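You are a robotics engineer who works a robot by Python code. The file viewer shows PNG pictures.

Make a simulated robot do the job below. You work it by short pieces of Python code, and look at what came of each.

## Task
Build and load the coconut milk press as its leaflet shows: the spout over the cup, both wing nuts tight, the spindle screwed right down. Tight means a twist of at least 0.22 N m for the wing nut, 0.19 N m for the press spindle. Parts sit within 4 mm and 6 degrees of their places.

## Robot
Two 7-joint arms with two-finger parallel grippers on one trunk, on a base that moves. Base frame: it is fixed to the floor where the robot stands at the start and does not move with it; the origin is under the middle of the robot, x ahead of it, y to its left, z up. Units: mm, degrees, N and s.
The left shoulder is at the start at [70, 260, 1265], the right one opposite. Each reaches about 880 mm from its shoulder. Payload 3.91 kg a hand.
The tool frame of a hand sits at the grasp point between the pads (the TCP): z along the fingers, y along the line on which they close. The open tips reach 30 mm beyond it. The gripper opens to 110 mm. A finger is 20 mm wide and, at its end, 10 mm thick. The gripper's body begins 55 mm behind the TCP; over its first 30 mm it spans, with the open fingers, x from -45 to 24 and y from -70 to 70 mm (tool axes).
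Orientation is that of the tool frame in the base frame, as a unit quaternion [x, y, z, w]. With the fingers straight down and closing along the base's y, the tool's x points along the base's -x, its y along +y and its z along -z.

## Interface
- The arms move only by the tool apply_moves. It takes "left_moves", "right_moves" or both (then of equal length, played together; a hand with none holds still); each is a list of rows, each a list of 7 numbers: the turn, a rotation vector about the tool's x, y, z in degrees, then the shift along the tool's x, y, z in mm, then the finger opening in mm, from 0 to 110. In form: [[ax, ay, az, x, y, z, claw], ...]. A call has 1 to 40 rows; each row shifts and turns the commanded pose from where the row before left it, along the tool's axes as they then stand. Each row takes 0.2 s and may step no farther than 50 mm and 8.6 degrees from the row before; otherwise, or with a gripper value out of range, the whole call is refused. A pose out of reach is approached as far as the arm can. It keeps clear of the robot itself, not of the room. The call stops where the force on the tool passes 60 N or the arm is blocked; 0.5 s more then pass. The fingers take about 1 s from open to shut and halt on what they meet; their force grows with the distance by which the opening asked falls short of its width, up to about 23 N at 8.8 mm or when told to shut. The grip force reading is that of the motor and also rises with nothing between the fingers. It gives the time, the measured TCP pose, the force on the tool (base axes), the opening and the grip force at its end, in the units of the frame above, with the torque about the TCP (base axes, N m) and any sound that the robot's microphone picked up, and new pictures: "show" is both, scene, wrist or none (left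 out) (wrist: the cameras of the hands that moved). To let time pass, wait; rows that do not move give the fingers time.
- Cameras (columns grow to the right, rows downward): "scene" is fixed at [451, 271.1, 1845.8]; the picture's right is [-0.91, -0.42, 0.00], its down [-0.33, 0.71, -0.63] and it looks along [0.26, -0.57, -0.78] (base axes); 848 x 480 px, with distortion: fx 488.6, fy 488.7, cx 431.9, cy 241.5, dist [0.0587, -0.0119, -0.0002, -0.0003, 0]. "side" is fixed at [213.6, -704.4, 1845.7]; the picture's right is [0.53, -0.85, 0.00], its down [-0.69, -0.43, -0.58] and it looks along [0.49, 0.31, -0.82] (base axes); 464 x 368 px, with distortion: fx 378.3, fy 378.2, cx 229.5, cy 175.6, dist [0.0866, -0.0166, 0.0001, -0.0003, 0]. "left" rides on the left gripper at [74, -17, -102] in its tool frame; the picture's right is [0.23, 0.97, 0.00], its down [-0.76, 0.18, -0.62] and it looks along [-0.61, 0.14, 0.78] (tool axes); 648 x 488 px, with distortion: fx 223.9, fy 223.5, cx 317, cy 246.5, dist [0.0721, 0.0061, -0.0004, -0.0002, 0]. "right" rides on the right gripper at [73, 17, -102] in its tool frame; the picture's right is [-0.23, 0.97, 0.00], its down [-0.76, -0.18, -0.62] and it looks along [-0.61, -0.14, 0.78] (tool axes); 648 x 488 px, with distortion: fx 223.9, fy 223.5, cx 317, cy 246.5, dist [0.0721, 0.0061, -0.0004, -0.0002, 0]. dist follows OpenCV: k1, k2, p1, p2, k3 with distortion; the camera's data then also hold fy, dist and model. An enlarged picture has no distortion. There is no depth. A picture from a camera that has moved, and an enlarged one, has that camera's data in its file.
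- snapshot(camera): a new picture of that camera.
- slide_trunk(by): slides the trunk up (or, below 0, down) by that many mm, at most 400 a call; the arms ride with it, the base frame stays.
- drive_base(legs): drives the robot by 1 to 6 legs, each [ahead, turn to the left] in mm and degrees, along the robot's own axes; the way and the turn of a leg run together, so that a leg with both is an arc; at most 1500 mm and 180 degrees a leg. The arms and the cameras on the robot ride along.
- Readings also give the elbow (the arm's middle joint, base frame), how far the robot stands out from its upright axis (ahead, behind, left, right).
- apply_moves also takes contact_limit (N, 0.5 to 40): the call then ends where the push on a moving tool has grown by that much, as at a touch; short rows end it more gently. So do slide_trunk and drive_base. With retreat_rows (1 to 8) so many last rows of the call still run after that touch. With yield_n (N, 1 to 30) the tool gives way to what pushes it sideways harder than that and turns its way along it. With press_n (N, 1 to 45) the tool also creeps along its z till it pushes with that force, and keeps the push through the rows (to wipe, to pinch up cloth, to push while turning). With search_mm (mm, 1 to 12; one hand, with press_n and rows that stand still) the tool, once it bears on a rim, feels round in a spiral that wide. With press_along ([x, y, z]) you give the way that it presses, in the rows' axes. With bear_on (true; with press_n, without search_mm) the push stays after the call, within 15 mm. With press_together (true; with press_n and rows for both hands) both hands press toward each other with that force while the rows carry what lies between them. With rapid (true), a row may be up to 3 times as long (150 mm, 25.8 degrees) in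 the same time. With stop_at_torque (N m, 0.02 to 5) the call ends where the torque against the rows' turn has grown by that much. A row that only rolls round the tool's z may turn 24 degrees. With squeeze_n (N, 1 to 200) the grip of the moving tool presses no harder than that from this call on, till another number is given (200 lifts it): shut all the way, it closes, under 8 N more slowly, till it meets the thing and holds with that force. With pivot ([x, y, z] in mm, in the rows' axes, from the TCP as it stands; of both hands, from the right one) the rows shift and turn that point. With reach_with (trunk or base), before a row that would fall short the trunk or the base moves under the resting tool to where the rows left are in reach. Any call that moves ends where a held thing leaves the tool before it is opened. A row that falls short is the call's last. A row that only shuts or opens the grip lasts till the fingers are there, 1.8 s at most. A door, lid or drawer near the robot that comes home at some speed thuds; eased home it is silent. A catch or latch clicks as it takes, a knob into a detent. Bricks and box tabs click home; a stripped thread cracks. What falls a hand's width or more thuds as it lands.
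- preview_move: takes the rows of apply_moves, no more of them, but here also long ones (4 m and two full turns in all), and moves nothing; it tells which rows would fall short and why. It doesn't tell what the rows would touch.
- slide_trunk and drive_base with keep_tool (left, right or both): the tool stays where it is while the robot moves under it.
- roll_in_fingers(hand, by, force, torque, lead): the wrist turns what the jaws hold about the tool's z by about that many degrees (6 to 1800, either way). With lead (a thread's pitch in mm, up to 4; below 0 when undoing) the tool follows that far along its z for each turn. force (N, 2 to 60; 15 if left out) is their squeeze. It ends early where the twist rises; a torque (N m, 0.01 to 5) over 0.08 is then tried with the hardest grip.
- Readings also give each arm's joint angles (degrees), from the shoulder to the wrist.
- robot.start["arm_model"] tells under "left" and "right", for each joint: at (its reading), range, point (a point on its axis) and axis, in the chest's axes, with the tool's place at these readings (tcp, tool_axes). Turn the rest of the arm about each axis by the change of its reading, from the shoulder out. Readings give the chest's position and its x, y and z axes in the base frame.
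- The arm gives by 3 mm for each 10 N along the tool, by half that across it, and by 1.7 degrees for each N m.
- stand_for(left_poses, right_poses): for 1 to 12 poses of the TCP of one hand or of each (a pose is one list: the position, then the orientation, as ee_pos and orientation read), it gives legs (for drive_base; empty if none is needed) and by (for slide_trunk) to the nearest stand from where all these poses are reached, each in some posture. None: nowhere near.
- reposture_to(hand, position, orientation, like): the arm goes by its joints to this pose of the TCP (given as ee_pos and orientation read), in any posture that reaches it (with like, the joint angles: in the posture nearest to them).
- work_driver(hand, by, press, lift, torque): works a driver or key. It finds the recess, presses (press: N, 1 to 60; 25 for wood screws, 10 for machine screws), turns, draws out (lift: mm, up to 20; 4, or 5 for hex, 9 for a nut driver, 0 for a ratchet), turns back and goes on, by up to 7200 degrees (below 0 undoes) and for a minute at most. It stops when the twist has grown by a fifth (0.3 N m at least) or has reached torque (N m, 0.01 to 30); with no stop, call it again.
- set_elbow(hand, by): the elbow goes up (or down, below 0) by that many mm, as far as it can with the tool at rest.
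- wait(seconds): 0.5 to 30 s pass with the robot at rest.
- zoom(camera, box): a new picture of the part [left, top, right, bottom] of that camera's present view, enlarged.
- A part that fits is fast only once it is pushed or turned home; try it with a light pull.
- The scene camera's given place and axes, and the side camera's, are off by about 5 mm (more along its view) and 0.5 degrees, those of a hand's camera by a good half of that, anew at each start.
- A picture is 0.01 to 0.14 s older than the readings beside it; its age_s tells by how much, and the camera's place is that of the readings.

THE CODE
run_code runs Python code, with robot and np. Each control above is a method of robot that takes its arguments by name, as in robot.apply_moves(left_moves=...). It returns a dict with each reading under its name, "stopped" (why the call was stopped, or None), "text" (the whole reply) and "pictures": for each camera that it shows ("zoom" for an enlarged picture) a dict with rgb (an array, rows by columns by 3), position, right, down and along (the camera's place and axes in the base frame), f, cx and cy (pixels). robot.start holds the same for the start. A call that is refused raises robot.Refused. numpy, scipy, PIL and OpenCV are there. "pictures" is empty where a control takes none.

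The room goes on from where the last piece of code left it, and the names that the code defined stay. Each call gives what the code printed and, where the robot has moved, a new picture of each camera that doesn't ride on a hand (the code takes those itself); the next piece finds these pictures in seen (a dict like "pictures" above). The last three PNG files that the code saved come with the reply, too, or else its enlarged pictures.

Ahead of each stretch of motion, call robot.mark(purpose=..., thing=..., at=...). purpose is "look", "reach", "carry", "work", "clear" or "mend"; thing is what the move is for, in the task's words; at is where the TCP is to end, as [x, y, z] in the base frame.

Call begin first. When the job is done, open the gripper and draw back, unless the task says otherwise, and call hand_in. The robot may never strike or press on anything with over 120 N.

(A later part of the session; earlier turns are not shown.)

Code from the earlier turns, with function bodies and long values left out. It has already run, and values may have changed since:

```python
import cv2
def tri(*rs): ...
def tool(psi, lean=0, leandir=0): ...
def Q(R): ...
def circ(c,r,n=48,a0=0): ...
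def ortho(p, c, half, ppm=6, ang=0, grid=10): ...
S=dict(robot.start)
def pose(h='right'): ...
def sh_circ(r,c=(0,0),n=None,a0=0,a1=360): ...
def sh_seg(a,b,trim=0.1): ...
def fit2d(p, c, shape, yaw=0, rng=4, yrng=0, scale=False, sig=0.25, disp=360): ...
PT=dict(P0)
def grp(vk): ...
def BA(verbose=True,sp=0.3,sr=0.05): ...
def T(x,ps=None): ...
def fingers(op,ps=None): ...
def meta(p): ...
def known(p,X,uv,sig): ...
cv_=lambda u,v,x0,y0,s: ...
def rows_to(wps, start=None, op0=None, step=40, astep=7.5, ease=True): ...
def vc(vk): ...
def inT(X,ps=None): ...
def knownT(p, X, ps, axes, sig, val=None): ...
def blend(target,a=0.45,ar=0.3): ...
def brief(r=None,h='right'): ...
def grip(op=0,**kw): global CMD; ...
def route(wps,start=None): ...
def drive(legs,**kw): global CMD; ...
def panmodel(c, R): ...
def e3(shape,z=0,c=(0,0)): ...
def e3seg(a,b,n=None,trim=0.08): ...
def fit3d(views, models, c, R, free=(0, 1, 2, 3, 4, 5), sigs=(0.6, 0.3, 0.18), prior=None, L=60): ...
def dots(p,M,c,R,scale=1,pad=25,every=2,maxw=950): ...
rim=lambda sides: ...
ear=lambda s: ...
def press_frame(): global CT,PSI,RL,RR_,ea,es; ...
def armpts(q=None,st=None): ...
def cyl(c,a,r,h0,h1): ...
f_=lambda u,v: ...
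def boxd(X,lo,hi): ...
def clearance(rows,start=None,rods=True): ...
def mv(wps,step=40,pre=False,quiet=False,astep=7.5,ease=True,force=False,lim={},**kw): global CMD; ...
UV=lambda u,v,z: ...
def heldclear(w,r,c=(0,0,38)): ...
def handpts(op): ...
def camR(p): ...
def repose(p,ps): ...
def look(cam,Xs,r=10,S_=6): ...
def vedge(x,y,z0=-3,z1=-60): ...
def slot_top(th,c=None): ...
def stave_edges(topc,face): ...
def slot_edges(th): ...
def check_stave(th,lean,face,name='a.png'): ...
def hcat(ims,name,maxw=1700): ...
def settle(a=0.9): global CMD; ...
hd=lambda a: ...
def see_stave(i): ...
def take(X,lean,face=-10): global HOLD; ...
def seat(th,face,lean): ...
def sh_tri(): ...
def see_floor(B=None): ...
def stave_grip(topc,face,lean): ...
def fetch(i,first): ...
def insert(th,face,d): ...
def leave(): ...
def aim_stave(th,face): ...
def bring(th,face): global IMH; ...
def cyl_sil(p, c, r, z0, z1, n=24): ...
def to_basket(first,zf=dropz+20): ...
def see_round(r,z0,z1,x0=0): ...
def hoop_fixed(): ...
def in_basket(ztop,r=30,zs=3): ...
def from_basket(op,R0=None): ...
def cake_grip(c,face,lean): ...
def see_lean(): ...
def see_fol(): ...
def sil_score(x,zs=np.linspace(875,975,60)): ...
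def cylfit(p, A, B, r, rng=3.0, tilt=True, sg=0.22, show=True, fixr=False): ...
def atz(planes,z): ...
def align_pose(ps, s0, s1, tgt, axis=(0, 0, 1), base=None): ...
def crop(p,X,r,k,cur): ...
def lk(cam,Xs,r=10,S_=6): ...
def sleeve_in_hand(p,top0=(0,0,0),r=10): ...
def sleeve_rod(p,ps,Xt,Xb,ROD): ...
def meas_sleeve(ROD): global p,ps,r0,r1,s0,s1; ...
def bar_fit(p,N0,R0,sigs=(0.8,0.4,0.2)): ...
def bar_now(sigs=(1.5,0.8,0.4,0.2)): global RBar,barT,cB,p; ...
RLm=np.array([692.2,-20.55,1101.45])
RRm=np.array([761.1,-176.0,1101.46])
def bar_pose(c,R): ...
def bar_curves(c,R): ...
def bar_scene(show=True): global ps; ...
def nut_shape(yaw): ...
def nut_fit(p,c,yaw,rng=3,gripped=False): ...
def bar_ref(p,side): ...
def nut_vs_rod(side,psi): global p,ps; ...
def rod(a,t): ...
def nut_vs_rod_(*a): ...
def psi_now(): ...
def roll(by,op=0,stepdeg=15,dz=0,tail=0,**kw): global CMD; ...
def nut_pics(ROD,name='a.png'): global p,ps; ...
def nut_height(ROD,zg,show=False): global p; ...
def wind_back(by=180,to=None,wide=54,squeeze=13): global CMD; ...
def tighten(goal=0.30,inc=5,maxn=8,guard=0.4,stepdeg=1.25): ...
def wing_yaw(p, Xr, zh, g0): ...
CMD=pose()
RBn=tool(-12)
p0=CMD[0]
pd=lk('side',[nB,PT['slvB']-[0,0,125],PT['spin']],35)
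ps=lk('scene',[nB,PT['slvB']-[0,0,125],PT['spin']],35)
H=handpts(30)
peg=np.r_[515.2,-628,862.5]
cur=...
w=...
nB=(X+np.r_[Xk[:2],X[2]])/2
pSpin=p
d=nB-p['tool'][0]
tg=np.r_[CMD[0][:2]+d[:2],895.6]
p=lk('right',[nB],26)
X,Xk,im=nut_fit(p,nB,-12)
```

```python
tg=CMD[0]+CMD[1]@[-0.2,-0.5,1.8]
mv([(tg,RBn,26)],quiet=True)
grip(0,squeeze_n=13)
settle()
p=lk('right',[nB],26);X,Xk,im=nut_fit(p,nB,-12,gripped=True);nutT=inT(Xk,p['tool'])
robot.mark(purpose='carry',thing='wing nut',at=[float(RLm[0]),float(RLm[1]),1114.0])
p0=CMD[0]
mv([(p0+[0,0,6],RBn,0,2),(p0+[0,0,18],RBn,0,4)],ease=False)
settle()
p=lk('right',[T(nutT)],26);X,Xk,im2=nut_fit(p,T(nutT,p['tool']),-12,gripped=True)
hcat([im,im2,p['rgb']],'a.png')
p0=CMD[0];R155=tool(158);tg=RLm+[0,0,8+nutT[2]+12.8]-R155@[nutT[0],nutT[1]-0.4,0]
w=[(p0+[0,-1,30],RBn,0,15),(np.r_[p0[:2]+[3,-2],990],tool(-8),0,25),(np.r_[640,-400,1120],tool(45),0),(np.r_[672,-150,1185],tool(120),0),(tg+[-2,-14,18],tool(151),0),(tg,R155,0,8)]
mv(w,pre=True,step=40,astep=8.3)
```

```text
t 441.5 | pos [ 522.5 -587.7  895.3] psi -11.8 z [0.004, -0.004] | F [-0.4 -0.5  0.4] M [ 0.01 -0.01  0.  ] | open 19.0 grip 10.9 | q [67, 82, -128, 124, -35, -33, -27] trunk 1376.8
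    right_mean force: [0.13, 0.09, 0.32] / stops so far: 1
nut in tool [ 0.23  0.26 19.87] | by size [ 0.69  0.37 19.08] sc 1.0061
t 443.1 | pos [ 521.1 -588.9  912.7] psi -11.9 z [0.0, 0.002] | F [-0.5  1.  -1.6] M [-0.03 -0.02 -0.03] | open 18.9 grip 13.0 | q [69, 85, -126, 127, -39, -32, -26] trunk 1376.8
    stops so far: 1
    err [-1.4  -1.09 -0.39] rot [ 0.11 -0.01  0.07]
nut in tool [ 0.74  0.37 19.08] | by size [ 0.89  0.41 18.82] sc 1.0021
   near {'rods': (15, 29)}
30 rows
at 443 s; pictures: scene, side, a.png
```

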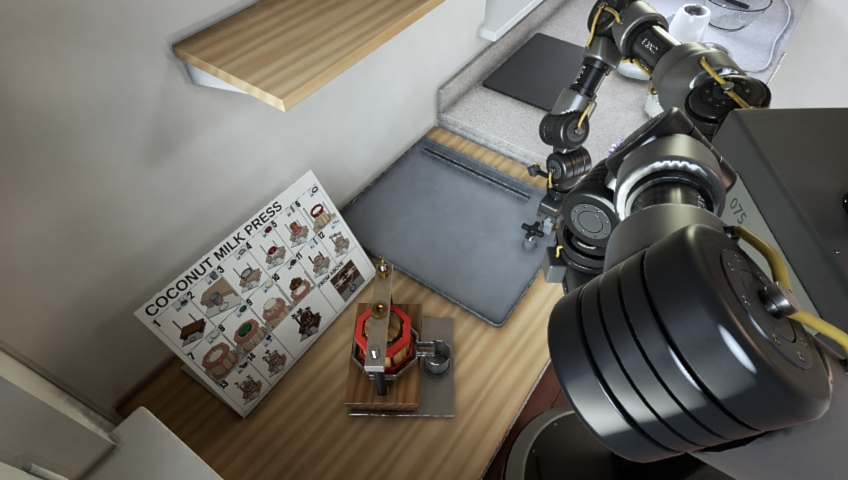

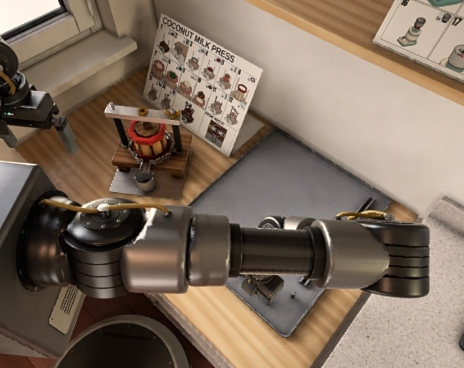

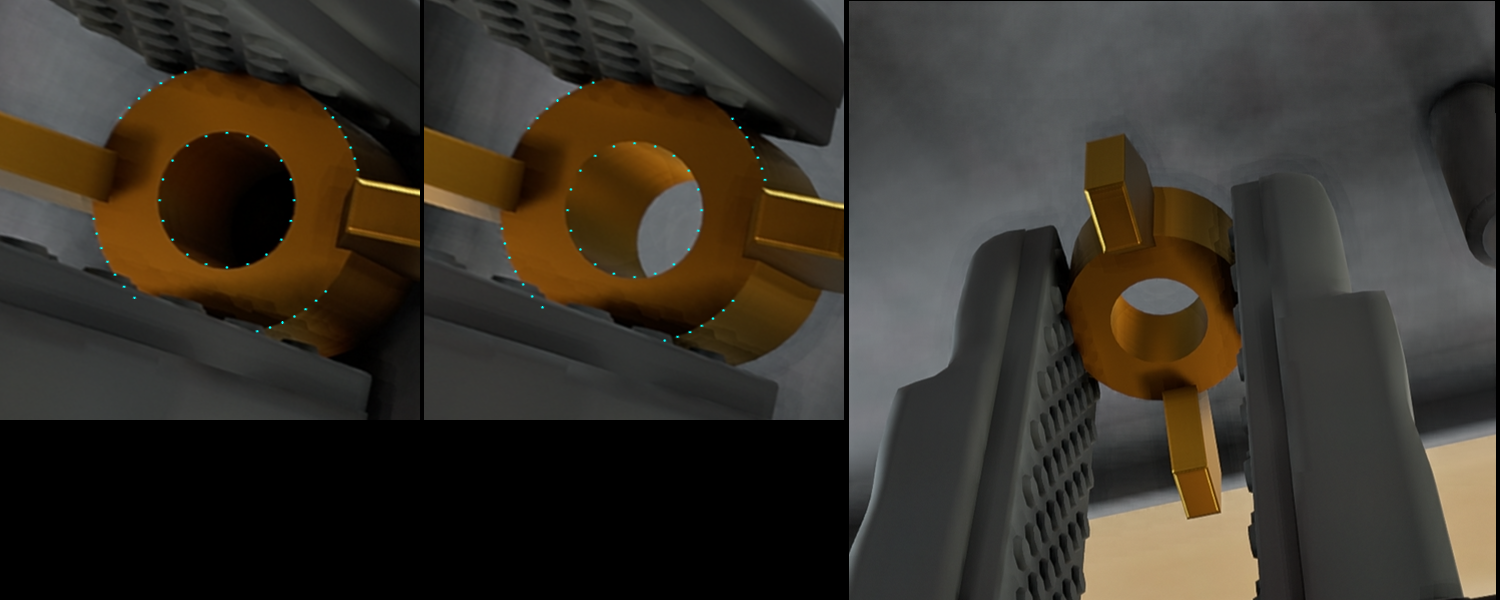

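```python
ps=lk('scene',[RLm,RRm],20)
Xl,_,sc,_,i1=fit2d(ps,RLm,sh_circ(4.0,n=40),rng=2,sig=0.25,disp=300);Xr_,_,sc,_,i2=fit2d(ps,RRm,sh_circ(4.0,n=40),rng=2,sig=0.25,disp=300);print(Xl-RLm,Xr_-RRm)
RLs=Xl.copy()
mv(w,step=40,astep=8.3)
settle()
p=lk('right',[T(nutT),RLm-[0,0,25]],28);ps=lk('scene',[RLm+[0,0,30],RLm-[0,0,30]],30)
X,Xk,im=nut_fit(p,T(nutT,p['tool']),158,gripped=True,rng=2);nb=T(nutT+[0,0,12.8],p['tool']);print('nut base',nb,nb-RLm)
hc=np.r_[RLm[:2],1076.4]
o=ortho(p,hc,14,18,90,grid=0);n=o.shape[0]
cv2.circle(o,(n//2,n//2),90,(0,255,0),1,cv2.LINE_AA)
cur=[circ(RLm,4),circ(RLm-[0,0,25],5),circ(T(nutT,p['tool']),5.25),circ(nb,10.5)]
pd=lk('side',[RLm],30)
hcat([o,crop(p,nb,170,1.5,cur),crop(ps,RLm+[0,0,10],80,3.2,cur)],'a.png');hcat([i1,i2,crop(pd,RLm+[0,0,10],70,5,cur)],'b.png')
```

```text
[ 0.08 -0.23  0.  ] [ 0.26 -0.25  0.  ]
   near {'rods': (15, 29)}
t 449.6 | pos [ 695.5  -19.  1140.6] psi 157.9 z [0.0, 0.0] | F [ 0.3 -0.1  0.6] M [-0.03 -0.01  0.  ] | open 18.9 grip 13.1 | q [109, -6, -126, 68, -61, 31, -146] trunk 1376.2
    stops so far: 1
    err [ 2.65  1.78 -0.73] rot [ 0.    0.   -0.15]
nut in tool [ 0.76  0.43 19.08] | by size [ 0.92  0.47 18.82] sc 1.0021
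nut base [ 695.02  -19.37 1107.91] [2.82 1.18 6.46]
at 450 s; pictures: scene, side, a.png, b.png
```

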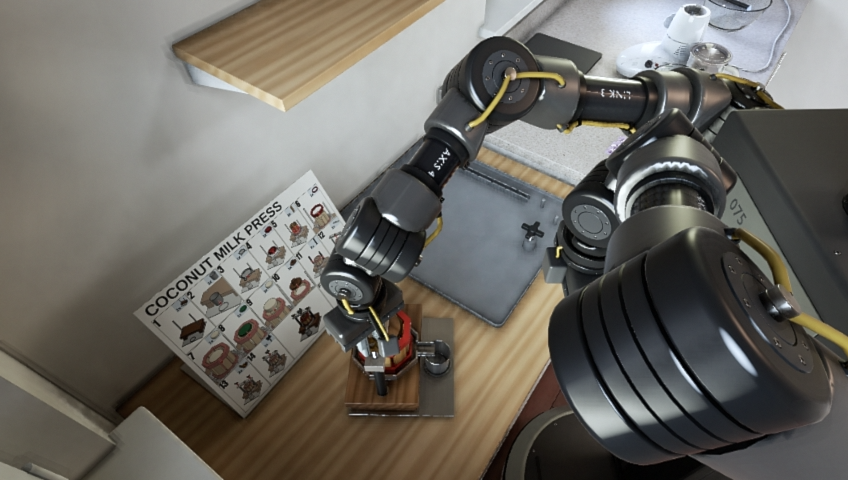

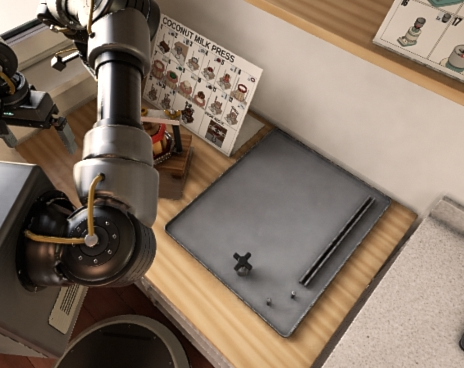

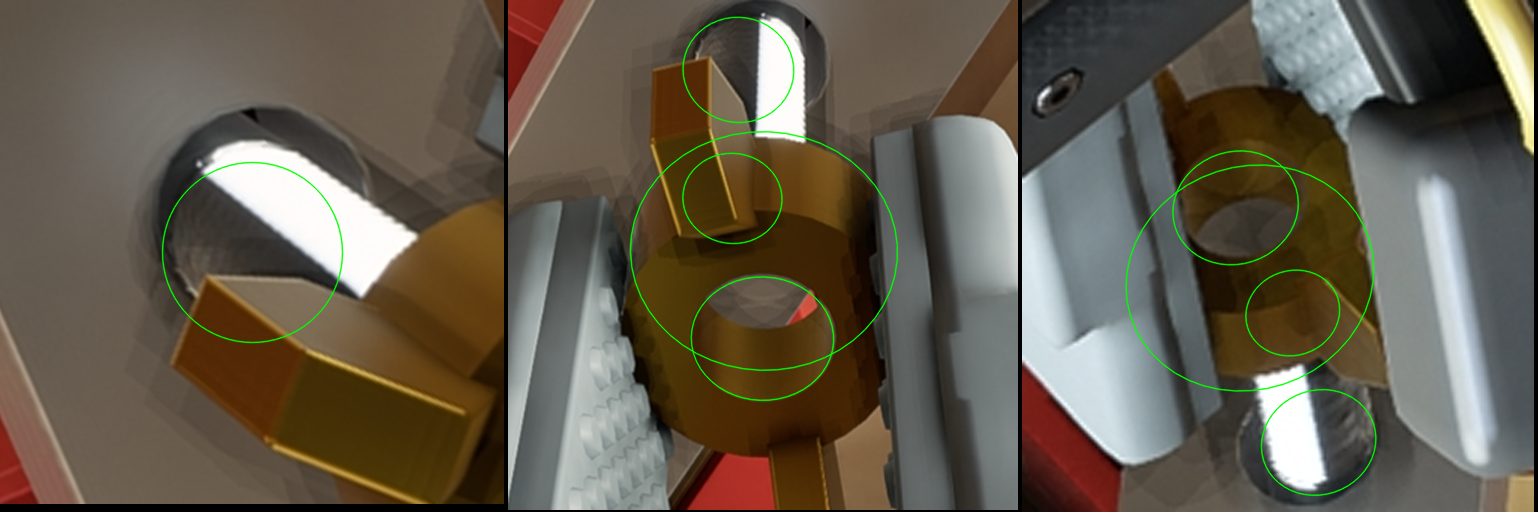

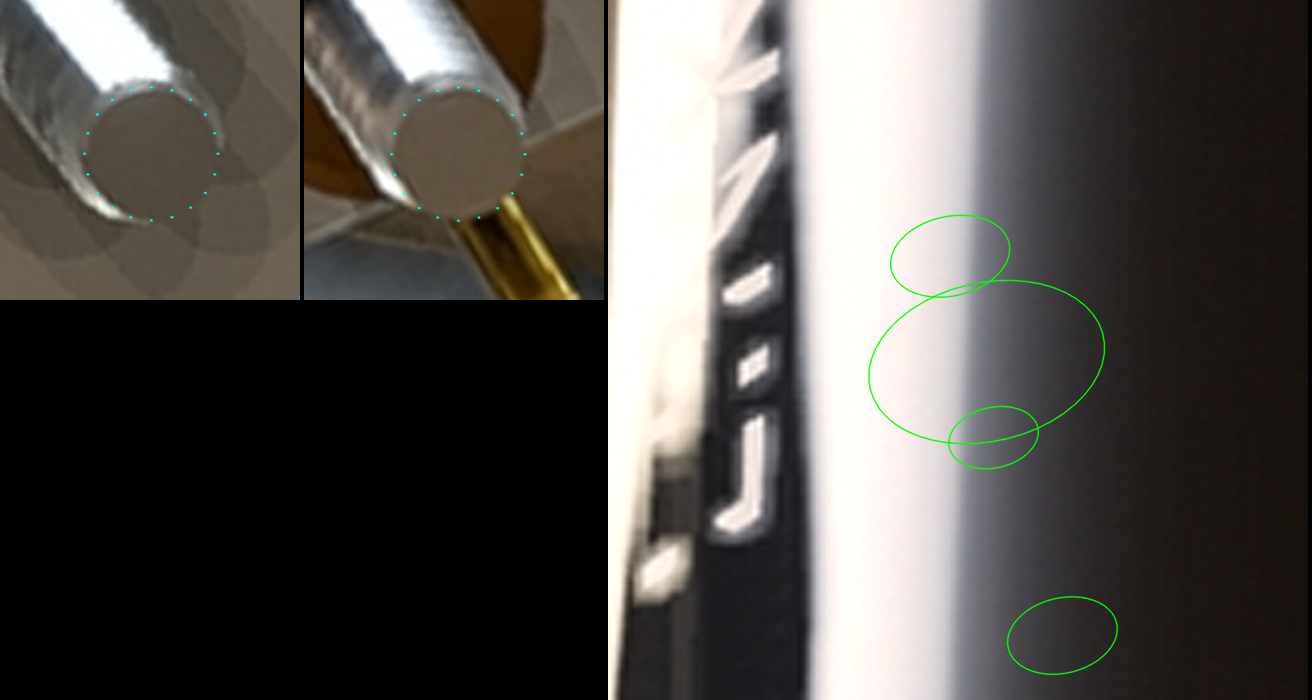

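```python
p0,R0=CMD
mv([(p0+[-2.7,-0.2,-3],R155,0)],step=4,ease=False,lim={'rods':-20})
settle()
def nut_view(ROD,psi):
    global p,ps,nb
    p=lk('right',[T(nutT),ROD-[0,0,25]],28);ps=lk('scene',[ROD+[0,0,30],ROD-[0,0,30]],30)
    nb=T(nutT+[0,0,12.8],p['tool']);print('nut base',nb,nb-ROD)
    o=ortho(p,np.r_[nb[:2],1076.4],14,18,90,grid=0);n=o.shape[0]
    cv2.circle(o,(n//2,n//2),90,(0,255,0),1,cv2.LINE_AA)
    cur=[circ(ROD,4),circ(np.r_[nb[:2],1076.4],5),circ(T(nutT,p['tool']),5.25),circ(nb,10.5)]
    hcat([o,crop(p,nb,170,1.5,cur),crop(ps,ROD+[0,0,10],80,3.2,cur)],'a.png')
nut_view(RLm,158)
```

```text
near {'rods': (13, 2)}
t 450.4 | pos [ 693.8  -18.3 1137.9] psi 157.6 z [0.002, -0.002] | F [-1.  -1.3 -0.9] M [-0.01 -0.02 -0.03] | open 18.9 grip 13.3 | q [108, -6, -126, 68, -61, 30, -146] trunk 1376.2
    stops so far: 1
    err [1.   1.75 1.02] rot [-0.13 -0.09 -0.37]
nut base [ 692.75  -19.04 1105.67] [0.55 1.51 4.22]
at 450 s; pictures: scene, side, a.png
```

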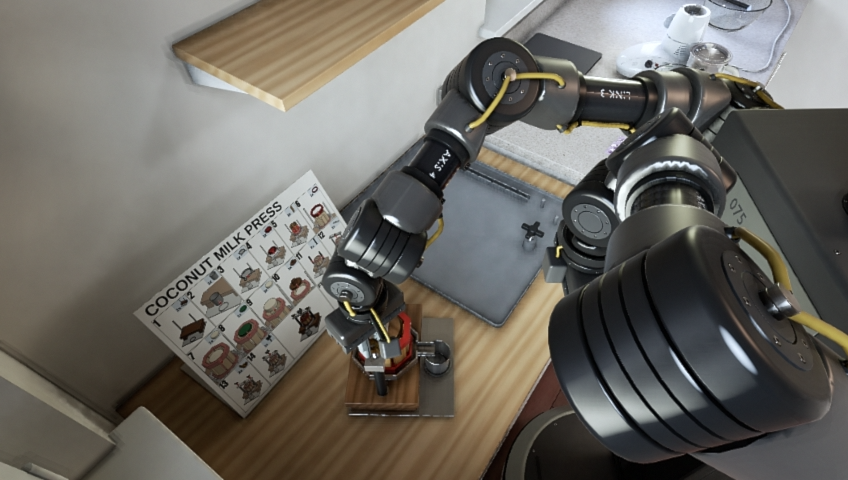

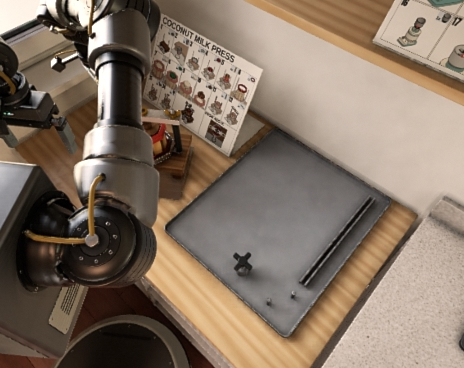

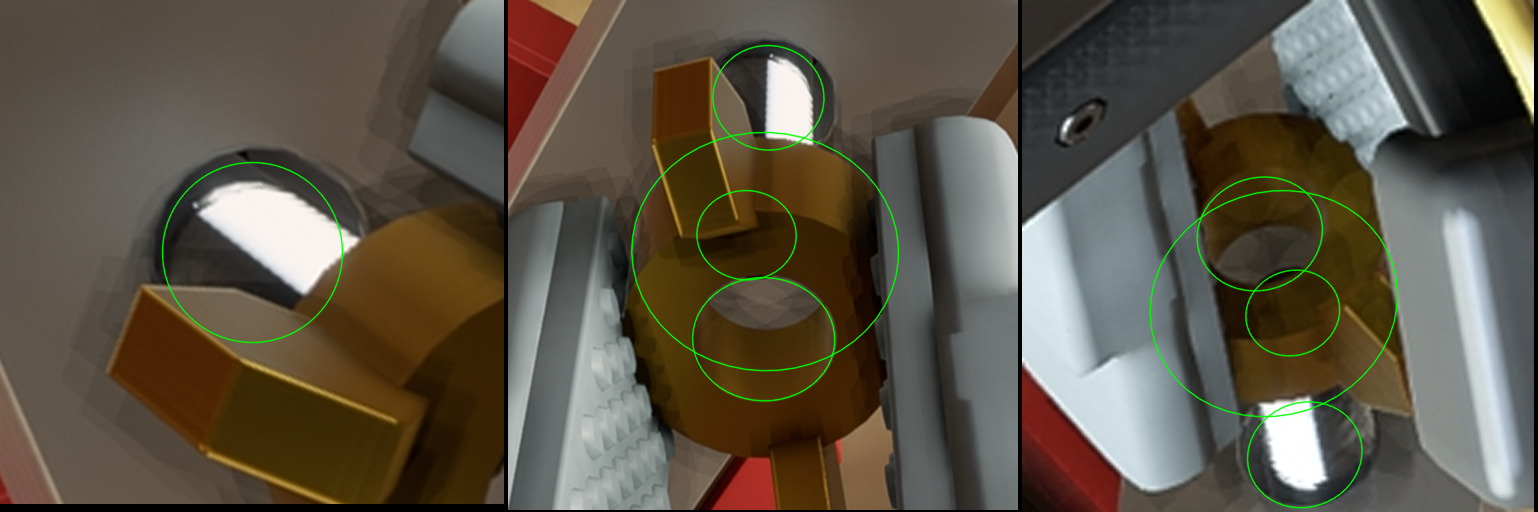

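```python
p0,R0=CMD;p1=p0+[-0.3,-0.95,-2]
mv([(p1,R155,0,3),(p1+[0,0,-6],R155,0,2),(p1+[0,0,-17],R155,0,4),(p1+[0,0,-26],R155,0,2)],ease=False,lim={'rods':-20},contact_limit=3)
pm,Rm=settle()
p=lk('right',[T(nutT),RLm-[0,0,25]],28)
nb=T(nutT+[0,0,12.8],p['tool']);print('nut base',nb,nb-RLm,'over bar',nb[2]-1076.2)
Xr,zh,im=nut_height(RLm,nb[2]+12.8)
hcat([im,crop(p,nb,170,1.3,[])],'a.png')
```

```text
near {'rods': (12, 12)}
t 452.9 | pos [ 692.9  -19.5 1114.4] psi 158.3 z [0.002, -0.0] | F [ 1.4  0.6 -1.7] M [ 0.03 -0.06  0.01] | open 18.9 grip 13.9 | q [106, -6, -126, 69, -59, 28, -146] trunk 1375.1
    stops so far: 1 / stopped in row 10 (right hand): TOUCH
    err [-0.04  1.01  4.87] rot [-0.02 -0.11  0.32]
nut base [ 692.49  -19.23 1082.41] [  0.29   1.32 -19.04] over bar 6.214153975923637
rod [692.65 -19.23] in tool [ 0.52  0.43 12.85] hub top 1094.96, base over bar 5.26
at 453 s; pictures: scene, side, a.png
```

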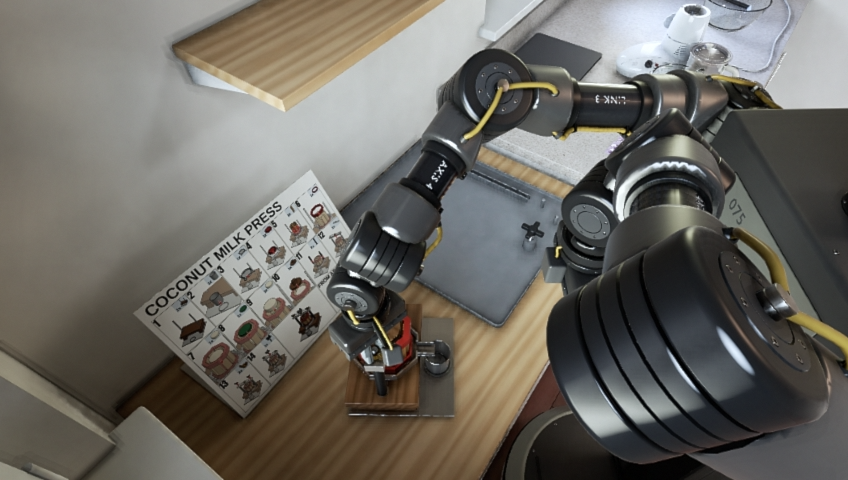

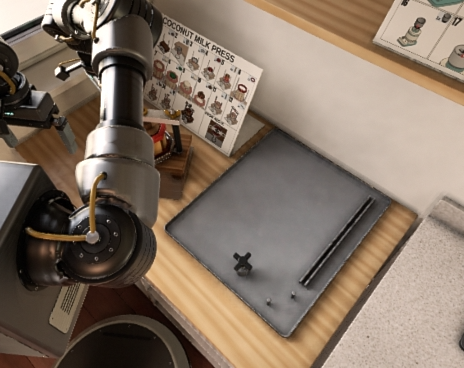

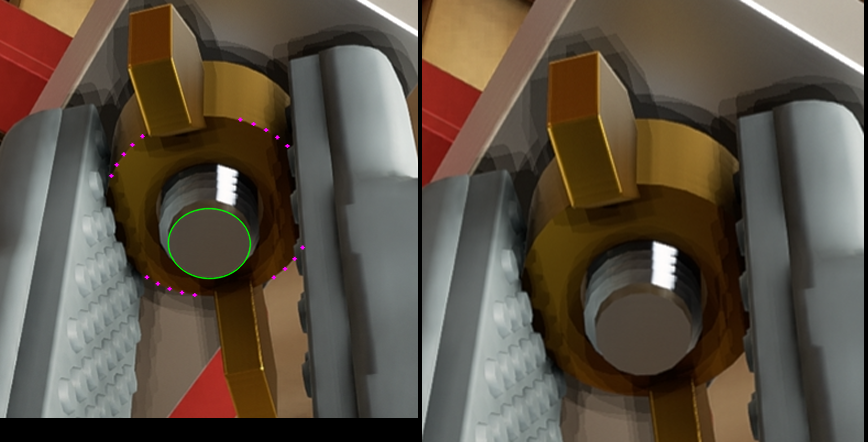

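```python
robot.mark(purpose='work',thing='wing nut',at=[692.4,-20.0,1109.5])
roll(298,press_n=3,stop_at_torque=0.15)
tot=298;ims=[]
Xr,zh,im=nut_height(RLm,zh-1.2);ims.append(im)
assert not S['stopped'] and zh<1094.3
for k in range(3):
    pm=p['tool'][0];zt=max(zh+18.3,1109.0)
    wind_back(180,to=pose()[0]+[0,0,zt-pm[2]] if pm[2]-zt>1.0 else None,squeeze=13)
    roll(180,stepdeg=18,stop_at_torque=0.12);stp=S['stopped']
    Xr,zh,im=nut_height(RLm,zh-0.7);ims.append(im)
    if stp: break
hcat(ims,'a.png')
```

```text
t 457.4 | pos [ 693.   -20.4 1112.9] psi -139.9 z [0.002, 0.005] | F [1.7 2.8 2.9] M [0.01 0.01 0.  ] | open 18.9 grip 13.7 | q [94, -3, -98, 58, -85, 7, 136] trunk 1376.3
    stops so far: 1
rod [692.23 -19.93] in tool [ 0.09  0.38 12.04] hub top 1093.71, base over bar 4.01
t 462.2 | pos [ 691.3  -20.4 1111. ] psi 40.2 z [-0.004, -0.001] | F [-1.5  1.3 -0.1] M [-0.01  0.   -0.01] | open 18.9 grip 14.3 | q [107, -7, -129, 69, -57, 30, -26] trunk 1376.1
    stops so far: 1
t 464.6 | pos [ 692.7  -20.5 1110.2] psi -140.0 z [0.0, 0.0] | F [-1.   3.2 -0.1] M [0.05 0.   0.04] | open 18.9 grip 14.1 | q [100, -4, -114, 64, -72, 20, 144] trunk 1378.4
    stops so far: 1
rod [691.52 -19.89] in tool [0.39 0.48 8.2 ] hub top 1092.96, base over bar 3.26
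t 469.0 | pos [ 690.5  -20.9 1110.6] psi 40.3 z [0.003, -0.001] | F [-1.9  2.5 -0.9] M [-0.01  0.03 -0.01] | open 19.0 grip 13.4 | q [106, -6, -127, 69, -58, 28, -28] trunk 1375.5
    stops so far: 1
t 471.5 | pos [ 693.1  -19.3 1109.8] psi -139.9 z [-0.001, 0.002] | F [2.3 4.7 0.2] M [ 0.1  -0.12  0.04] | open 18.9 grip 13.8 | q [100, -4, -114, 64, -72, 19, 144] trunk 1377.5
    stops so far: 1
rod [691.63 -20.03] in tool [1.14 0.5  8.41] hub top 1092.26, base over bar 2.56
t 476.4 | pos [ 690.9  -19.9 1111.9] psi 40.3 z [0.001, -0.002] | F [0.1 0.1 0.2] M [0.01 0.02 0.01] | open 18.9 grip 11.4 | q [106, -7, -129, 69, -56, 30, -26] trunk 1379.9
    stops so far: 1
t 478.8 | pos [ 693.2  -19.9 1109.4] psi -140.1 z [0.001, 0.003] | F [-0.1  3.  -1.3] M [ 0.07 -0.02  0.  ] | open 18.9 grip 13.7 | q [101, -4, -114, 64, -71, 20, 144] trunk 1374.9
    stops so far: 1
rod [691.82 -19.82] in tool [0.88 0.48 8.16] hub top 1091.51, base over bar 1.81
at 479 s; pictures: scene, side, a.png
```

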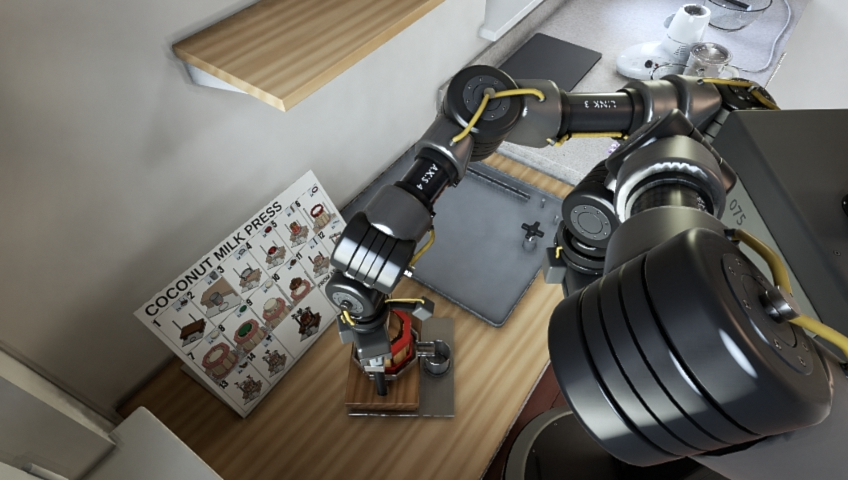

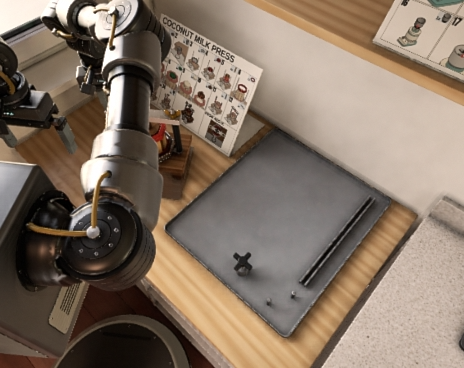

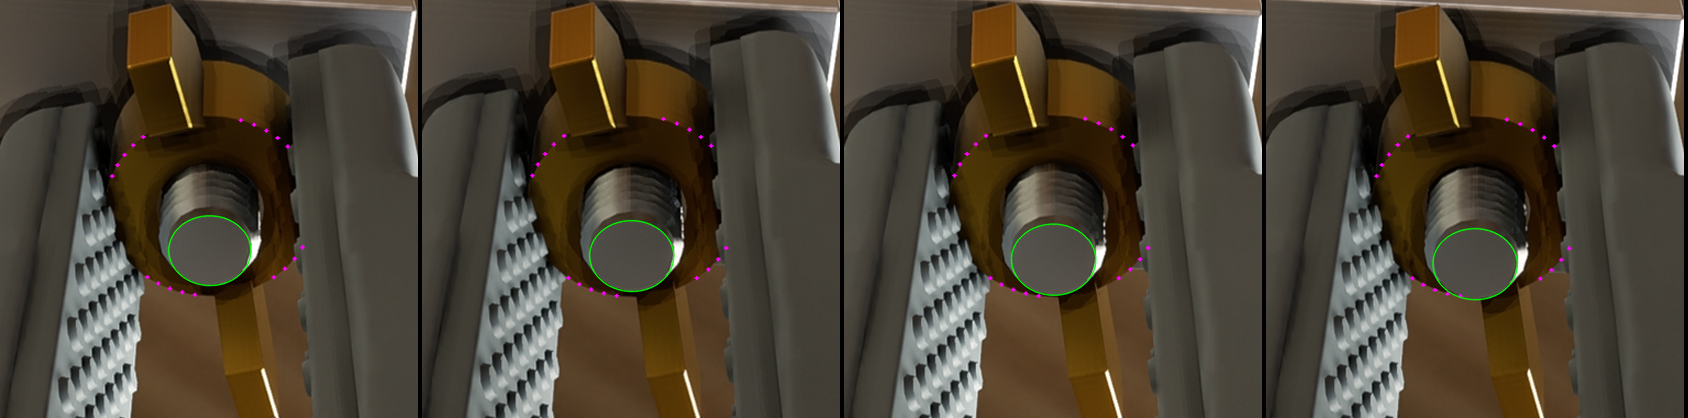

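```python
ims=[]
for k in range(3):
    wind_back(180,squeeze=13)
    roll(180,stepdeg=18 if k<2 else 15,stop_at_torque=0.12);stp=S['stopped']
    Xr,zh,im=nut_height(RLm,zh-0.7);ims.append(im)
    if stp: break
if not stp:
    wind_back(151,squeeze=200)
    Xr,zh,im=nut_height(RLm,zh);ims.append(im)
    roll(150,stepdeg=6,stop_at_torque=0.13)
    Xr,zh,im=nut_height(RLm,zh-0.3);ims.append(im)
hcat(ims,'a.png')
```

```text
t 482.8 | pos [ 691.4  -20.8 1111.8] psi 40.3 z [0.001, -0.004] | F [-1.4  2.6 -0.2] M [ 0.01 -0.01  0.03] | open 19.1 grip 11.4 | q [106, -6, -128, 69, -58, 28, -27] trunk 1380.3
    stops so far: 1
t 485.4 | pos [ 692.   -20.1 1110.1] psi -140.2 z [-0.003, 0.003] | F [0.  3.9 0.4] M [-0.02  0.01  0.03] | open 19.0 grip 13.7 | q [101, -4, -115, 64, -71, 20, 145] trunk 1377.3
    stops so far: 1
rod [691.3  -19.77] in tool [0.67 0.49 8.43] hub top 1090.76, base over bar 1.06
t 489.4 | pos [ 692.2  -19.6 1111.4] psi 40.3 z [0.001, -0.002] | F [-1.7  2.2  0.1] M [0.01 0.   0.03] | open 18.8 grip 11.2 | q [106, -6, -127, 68, -58, 28, -28] trunk 1380.9
    stops so far: 1
t 491.9 | pos [ 692.8  -20.2 1109.7] psi -140.0 z [0.0, 0.0] | F [0.1 4.2 0.3] M [ 0.02  0.05 -0.01] | open 18.8 grip 12.9 | q [100, -4, -114, 64, -71, 20, 144] trunk 1381.4
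    stops so far: 1
rod [691.7  -20.73] in tool [0.8 0.5 8. ] hub top 1090.06, base over bar 0.36
t 495.9 | pos [ 692.3  -19.5 1109.9] psi 40.3 z [-0.0, -0.004] | F [-0.2 -0.1  0.7] M [ 0.06 -0.01 -0.02] | open 19.0 grip 11.1 | q [106, -7, -128, 68, -58, 28, -28] trunk 1379.0
    stops so far: 1
t 499.4 | pos [ 692.5  -21.1 1111.3] psi -139.7 z [0.006, 0.0] | F [ 1.3  1.4 -0.1] M [ 0.01 -0.06 -0.05] | open 18.9 grip 14.1 | q [101, -4, -115, 65, -71, 20, 145] trunk 1375.1
    stops so far: 1
rod [692.61 -20.91] in tool [-0.66  0.25  9.12] hub top 1089.21, base over bar -0.49
t 502.4 | pos [ 691.3  -19.9 1110.8] psi 11.3 z [0.002, -0.002] | F [1.9 3.3 0.3] M [ 0.   -0.02 -0.03] | open 20.1 grip 23.3 | q [106, -6, -128, 69, -58, 28, 2] trunk 1379.6
    stops so far: 1
rod [691.94 -20.67] in tool [0.41 0.43 9.78] hub top 1089.46, base over bar -0.24
t 506.2 | pos [ 691.5  -19.5 1110.5] psi -62.9 z [0.002, 0.003] | F [1.3 1.3 3. ] M [ 0.07 -0.01 -0.09] | open 19.3 grip 23.5 | q [100, -4, -115, 64, -71, 20, 68] trunk 1379.7
    stops so far: 1 / stopped in row 13 (right hand): the torque grew by the amount asked; the commanded pose is now the measured one
rod [692.28 -20.9 ] in tool [0.62 0.39 9.04] hub top 1086.16, base over bar -3.54
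at 506 s; pictures: scene, side, a.png
```

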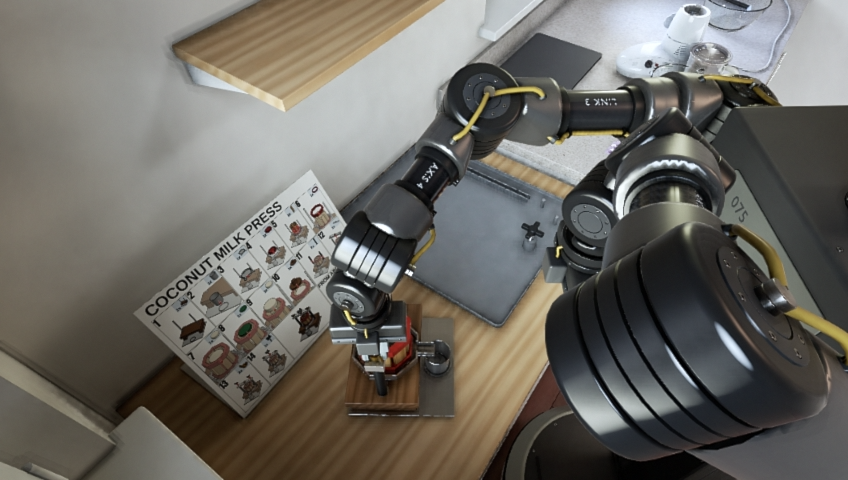

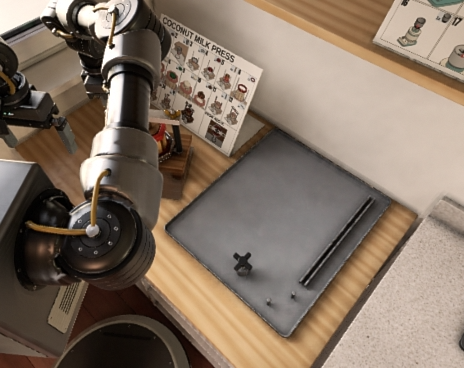

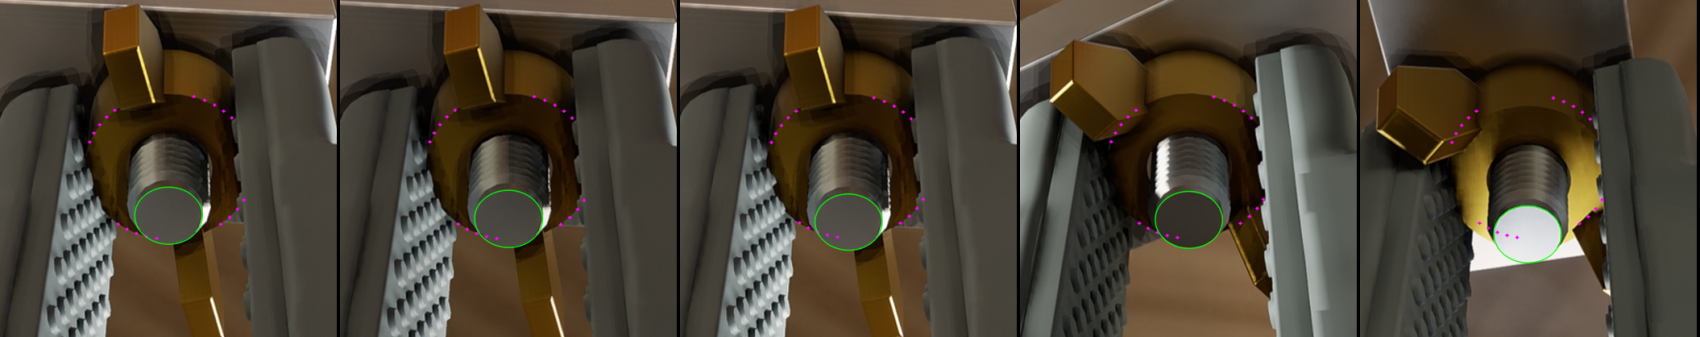

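```python
roll(9,stepdeg=1.3,tail=1,stop_at_torque=0.58)
for k in range(4):
    m0=S['right_moment'][2]
    if S['stopped'] or m0>=0.34: break
    roll(3.5,stepdeg=1.0,tail=1,stop_at_torque=max(0.15,0.52-m0))
Xr,zh,im=nut_height(RLm,1088.9);hcat([crop(p,np.r_[Xr[:2],1088.9],280,1.0,[])],'a.png')
```

```text
t 508.0 | pos [ 691.5  -19.6 1110.5] psi -71.4 z [0.004, 0.009] | F [1.3 2.1 1.3] M [-0.03 -0.09  0.21] | open 19.3 grip 23.2 | q [101, -4, -115, 65, -71, 20, 77] trunk 1377.0
    stops so far: 1
t 509.0 | pos [ 691.6  -19.6 1110.5] psi -74.6 z [0.002, 0.003] | F [ 2.7  2.  -0.2] M [0.06 0.1  0.31] | open 19.8 grip 22.7 | q [100, -4, -114, 65, -71, 20, 80] trunk 1377.1
    stops so far: 1
t 510.1 | pos [ 691.6  -19.7 1110.5] psi -78.0 z [0.003, 0.007] | F [ 2.2  3.4 -0.1] M [0.13 0.09 0.36] | open 19.8 grip 23.1 | q [100, -4, -113, 65, -72, 19, 82] trunk 1377.1
    stops so far: 1
rod [691.5  -20.02] in tool [0.43 0.28 9.07] hub top 1089.20, base over bar -0.50
at 510 s; pictures: scene, side, a.png
```

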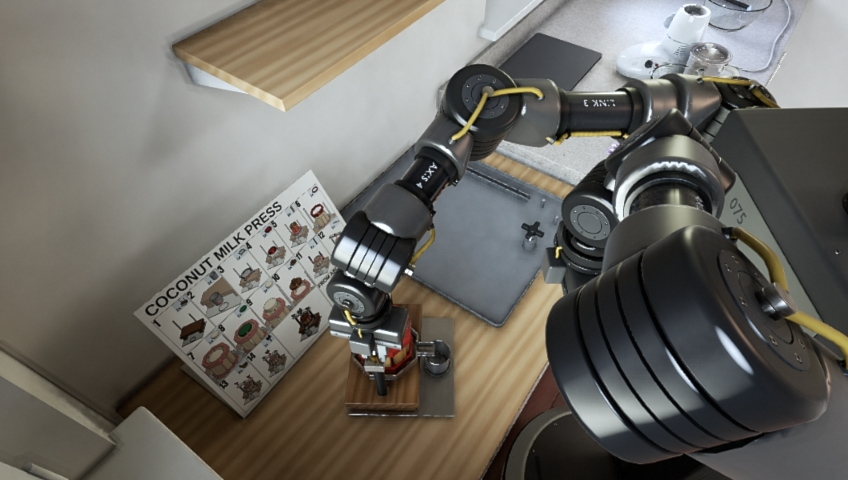

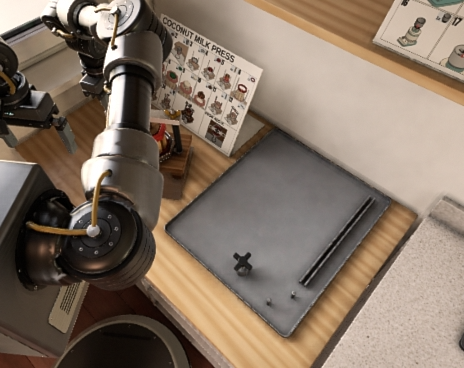

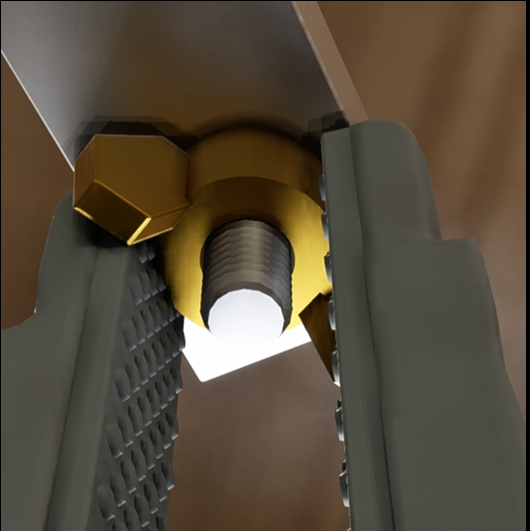

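```python
robot.mark(purpose='clear',thing='wing nut',at=[692.0,-20.0,1158.0])
grip(40)
CMD=pose();settle()
SP=np.array([553.0,-527.0,934.6])
pd=lk('side',[SP,SP-[0,0,72]],38);ps=lk('scene',[SP,SP-[0,0,72]],38)
ims=[]
for q_ in (pSpin,ps,pd):
    X,_,sc,s_,im=fit2d(q_,SP,sh_circ(9.5),rng=3,scale=True,disp=300,sig=0.25);ims.append(im);print(X,sc*9.5)
    q_['spX']=X
rs=[(q_['position'],(q_['spX']-q_['position'])/np.linalg.norm(q_['spX']-q_['position'])) for q_ in (pSpin,ps,pd)]
print(tri(*rs))
hcat(ims,'b.png')
def sp_curves(c,yaw,zt=-2,zb=-14,hb=-22):
    o=[circ(c,9.5),circ(c+[0,0,hb],11),circ(c+[0,0,-72],6)]
    for k in range(4):
        e,n=hd(yaw+90*k),hd(yaw+90*k+90)
        for z in (zt,zb): o.append(np.array([c+e*9+n*6,c+e*29+n*6,c+e*29-n*6,c+e*9-n*6])+[0,0,z])
    return o
cur=sp_curves(SP,-10)
hcat([crop(ps,SP-[0,0,25],125,2.4,cur),crop(pd,SP-[0,0,25],100,3,cur),crop(pSpin,SP-[0,0,25],330,0.9,cur)],'a.png')
```

```text
t 511.7 | pos [ 691.4  -19.8 1111.2] psi -79.0 z [0.001, 0.004] | F [ 0.4 -2.  -0.5] M [-0.01  0.02 -0.03] | open 40.3 grip 0.0 | q [100, -4, -113, 64, -72, 19, 83] trunk 1377.1
    right_mean force: [0.46, 0.54, -0.25] / stops so far: 1
[ 552.78 -528.69  934.6 ] 9.897632119945058
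[ 553.55 -527.89  934.6 ] 10.039762675438281
[ 554.32 -527.63  934.6 ] 10.160370902124281
(array([ 553.48, -528.07,  934.69]), [0.9301112089310959, 0.2069551207051575, 0.8390078177560031])
at 512 s; pictures: scene, side, b.png, a.png
```

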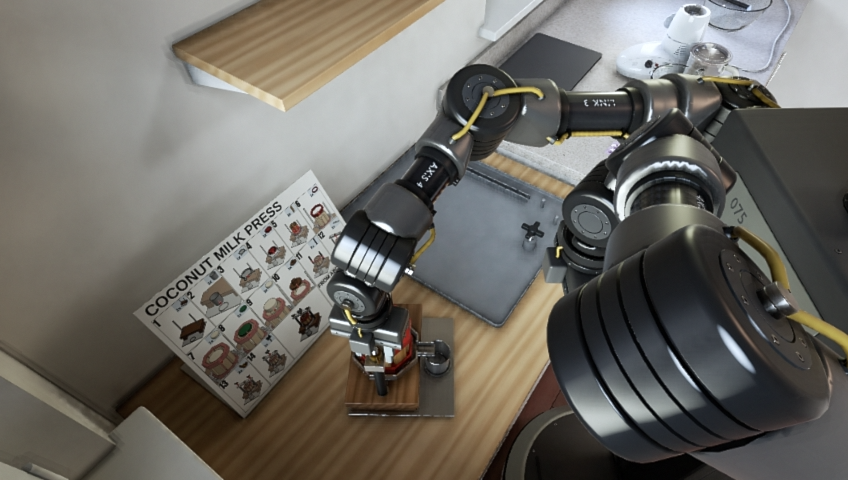

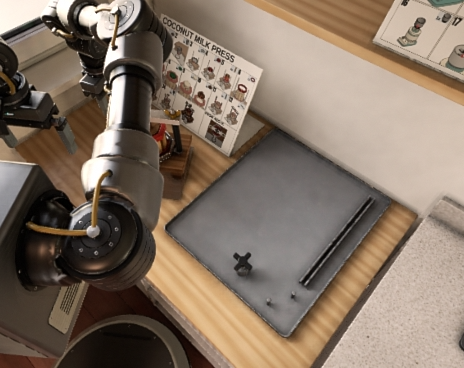

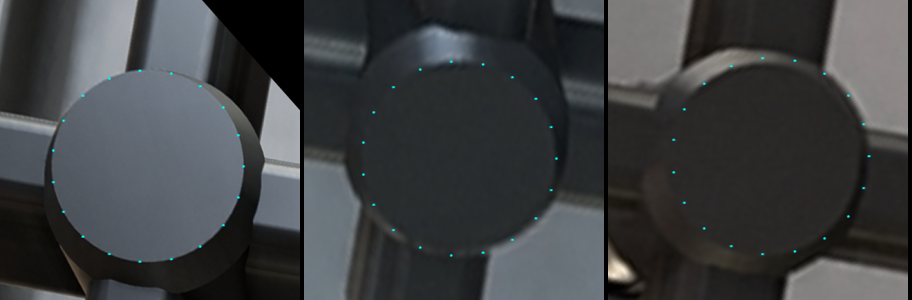

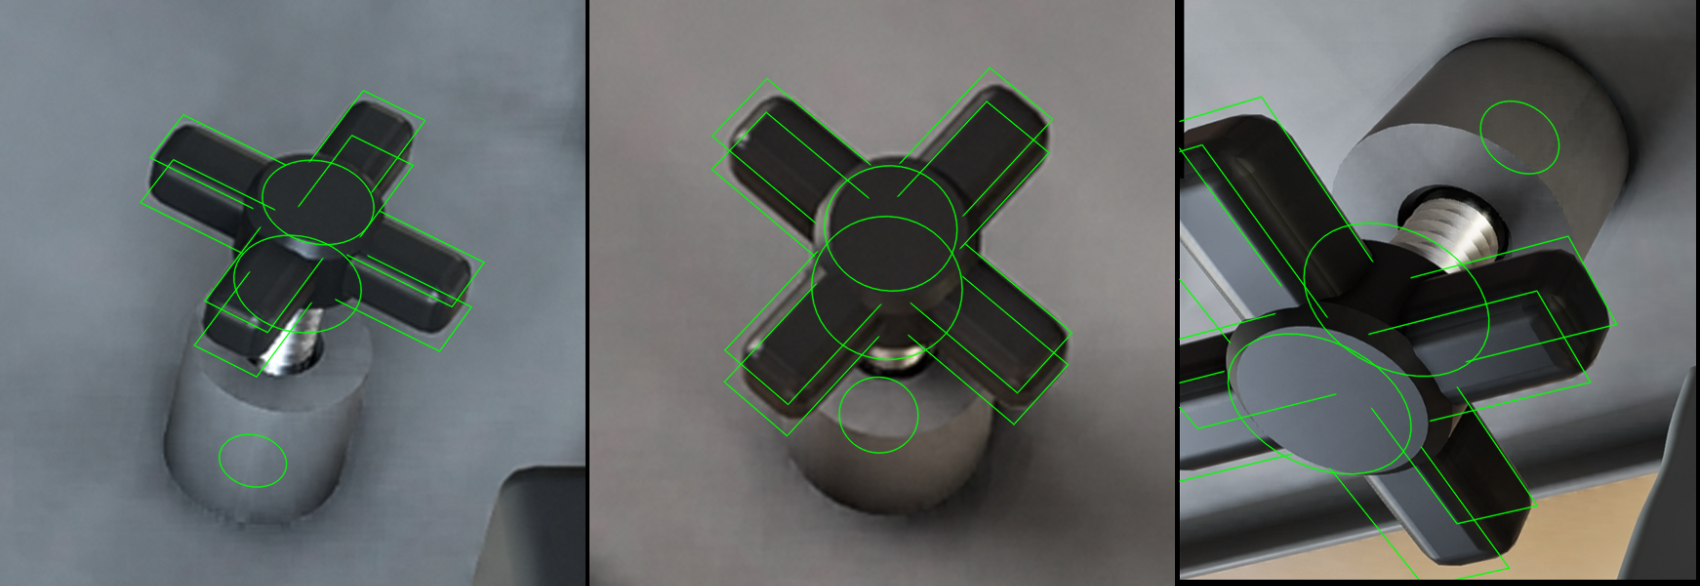

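```python
SP=np.array([553.3,-528.1,934.6]);R35=tool(35);p0=CMD[0]
robot.mark(purpose='reach',thing='press spindle',at=[553.3,-528.1,946.0])
w=[(p0+[0,0,48],CMD[1],40,25),(np.r_[665,-130,1168],tool(-52),46),(np.r_[590,-400,1100],tool(8),54),(np.r_[SP[:2]+[2,6],1005],tool(33),54),(np.r_[SP[:2],974],R35,54,16)]
mv(w,step=45,astep=8,lim={'rods':-20})
settle()
def cross_shape(z=False):
    o=[]
    for k in range(4):
        t=np.radians(90*k);e=np.array([np.cos(t),np.sin(t)]);n=np.array([-e[1],e[0]])
        for s in (1,-1): o.append(sh_seg(e*13+n*s*3.0,e*24+n*s*3.0))
    return np.vstack(o)
p=lk('right',[SP,SP-[0,0,72]],36)
X,_,sc,s_,im=fit2d(p,SP,sh_circ(9.95,n=60),rng=3,scale=True,disp=400,sig=0.2);print(X-SP,sc,inT(X,p['tool']))
o=ortho(p,np.r_[X[:2],932.6],34,8,90,grid=0)
for k in range(4):
    e=hd(-10+90*k);cv2.line(o,(272,272),(int(272+e[0]*260),int(272-e[1]*260)),(0,255,0),1,cv2.LINE_AA)
hcat([im,o,cv2.resize(p['rgb'],None,fx=0.7,fy=0.7)],'a.png')
```

```text
near {'rods': (22, 1)}
t 516.9 | pos [ 555.2 -527.3  974.1] psi 34.9 z [-0.004, 0.001] | F [ 0.2 -0.3 -0.1] M [ 0.01  0.02 -0.01] | open 54.6 grip 0.1 | q [83, 77, -124, 134, -60, -28, -50] trunk 1380.2
    stops so far: 1
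    err [1.9 0.8 0.1] rot [ 0.04  0.25 -0.09]
[-0.4   1.11  0.  ] 1.0049409726436591 [-1.57 -1.59 39.6 ]
at 517 s; pictures: scene, side, a.png
```

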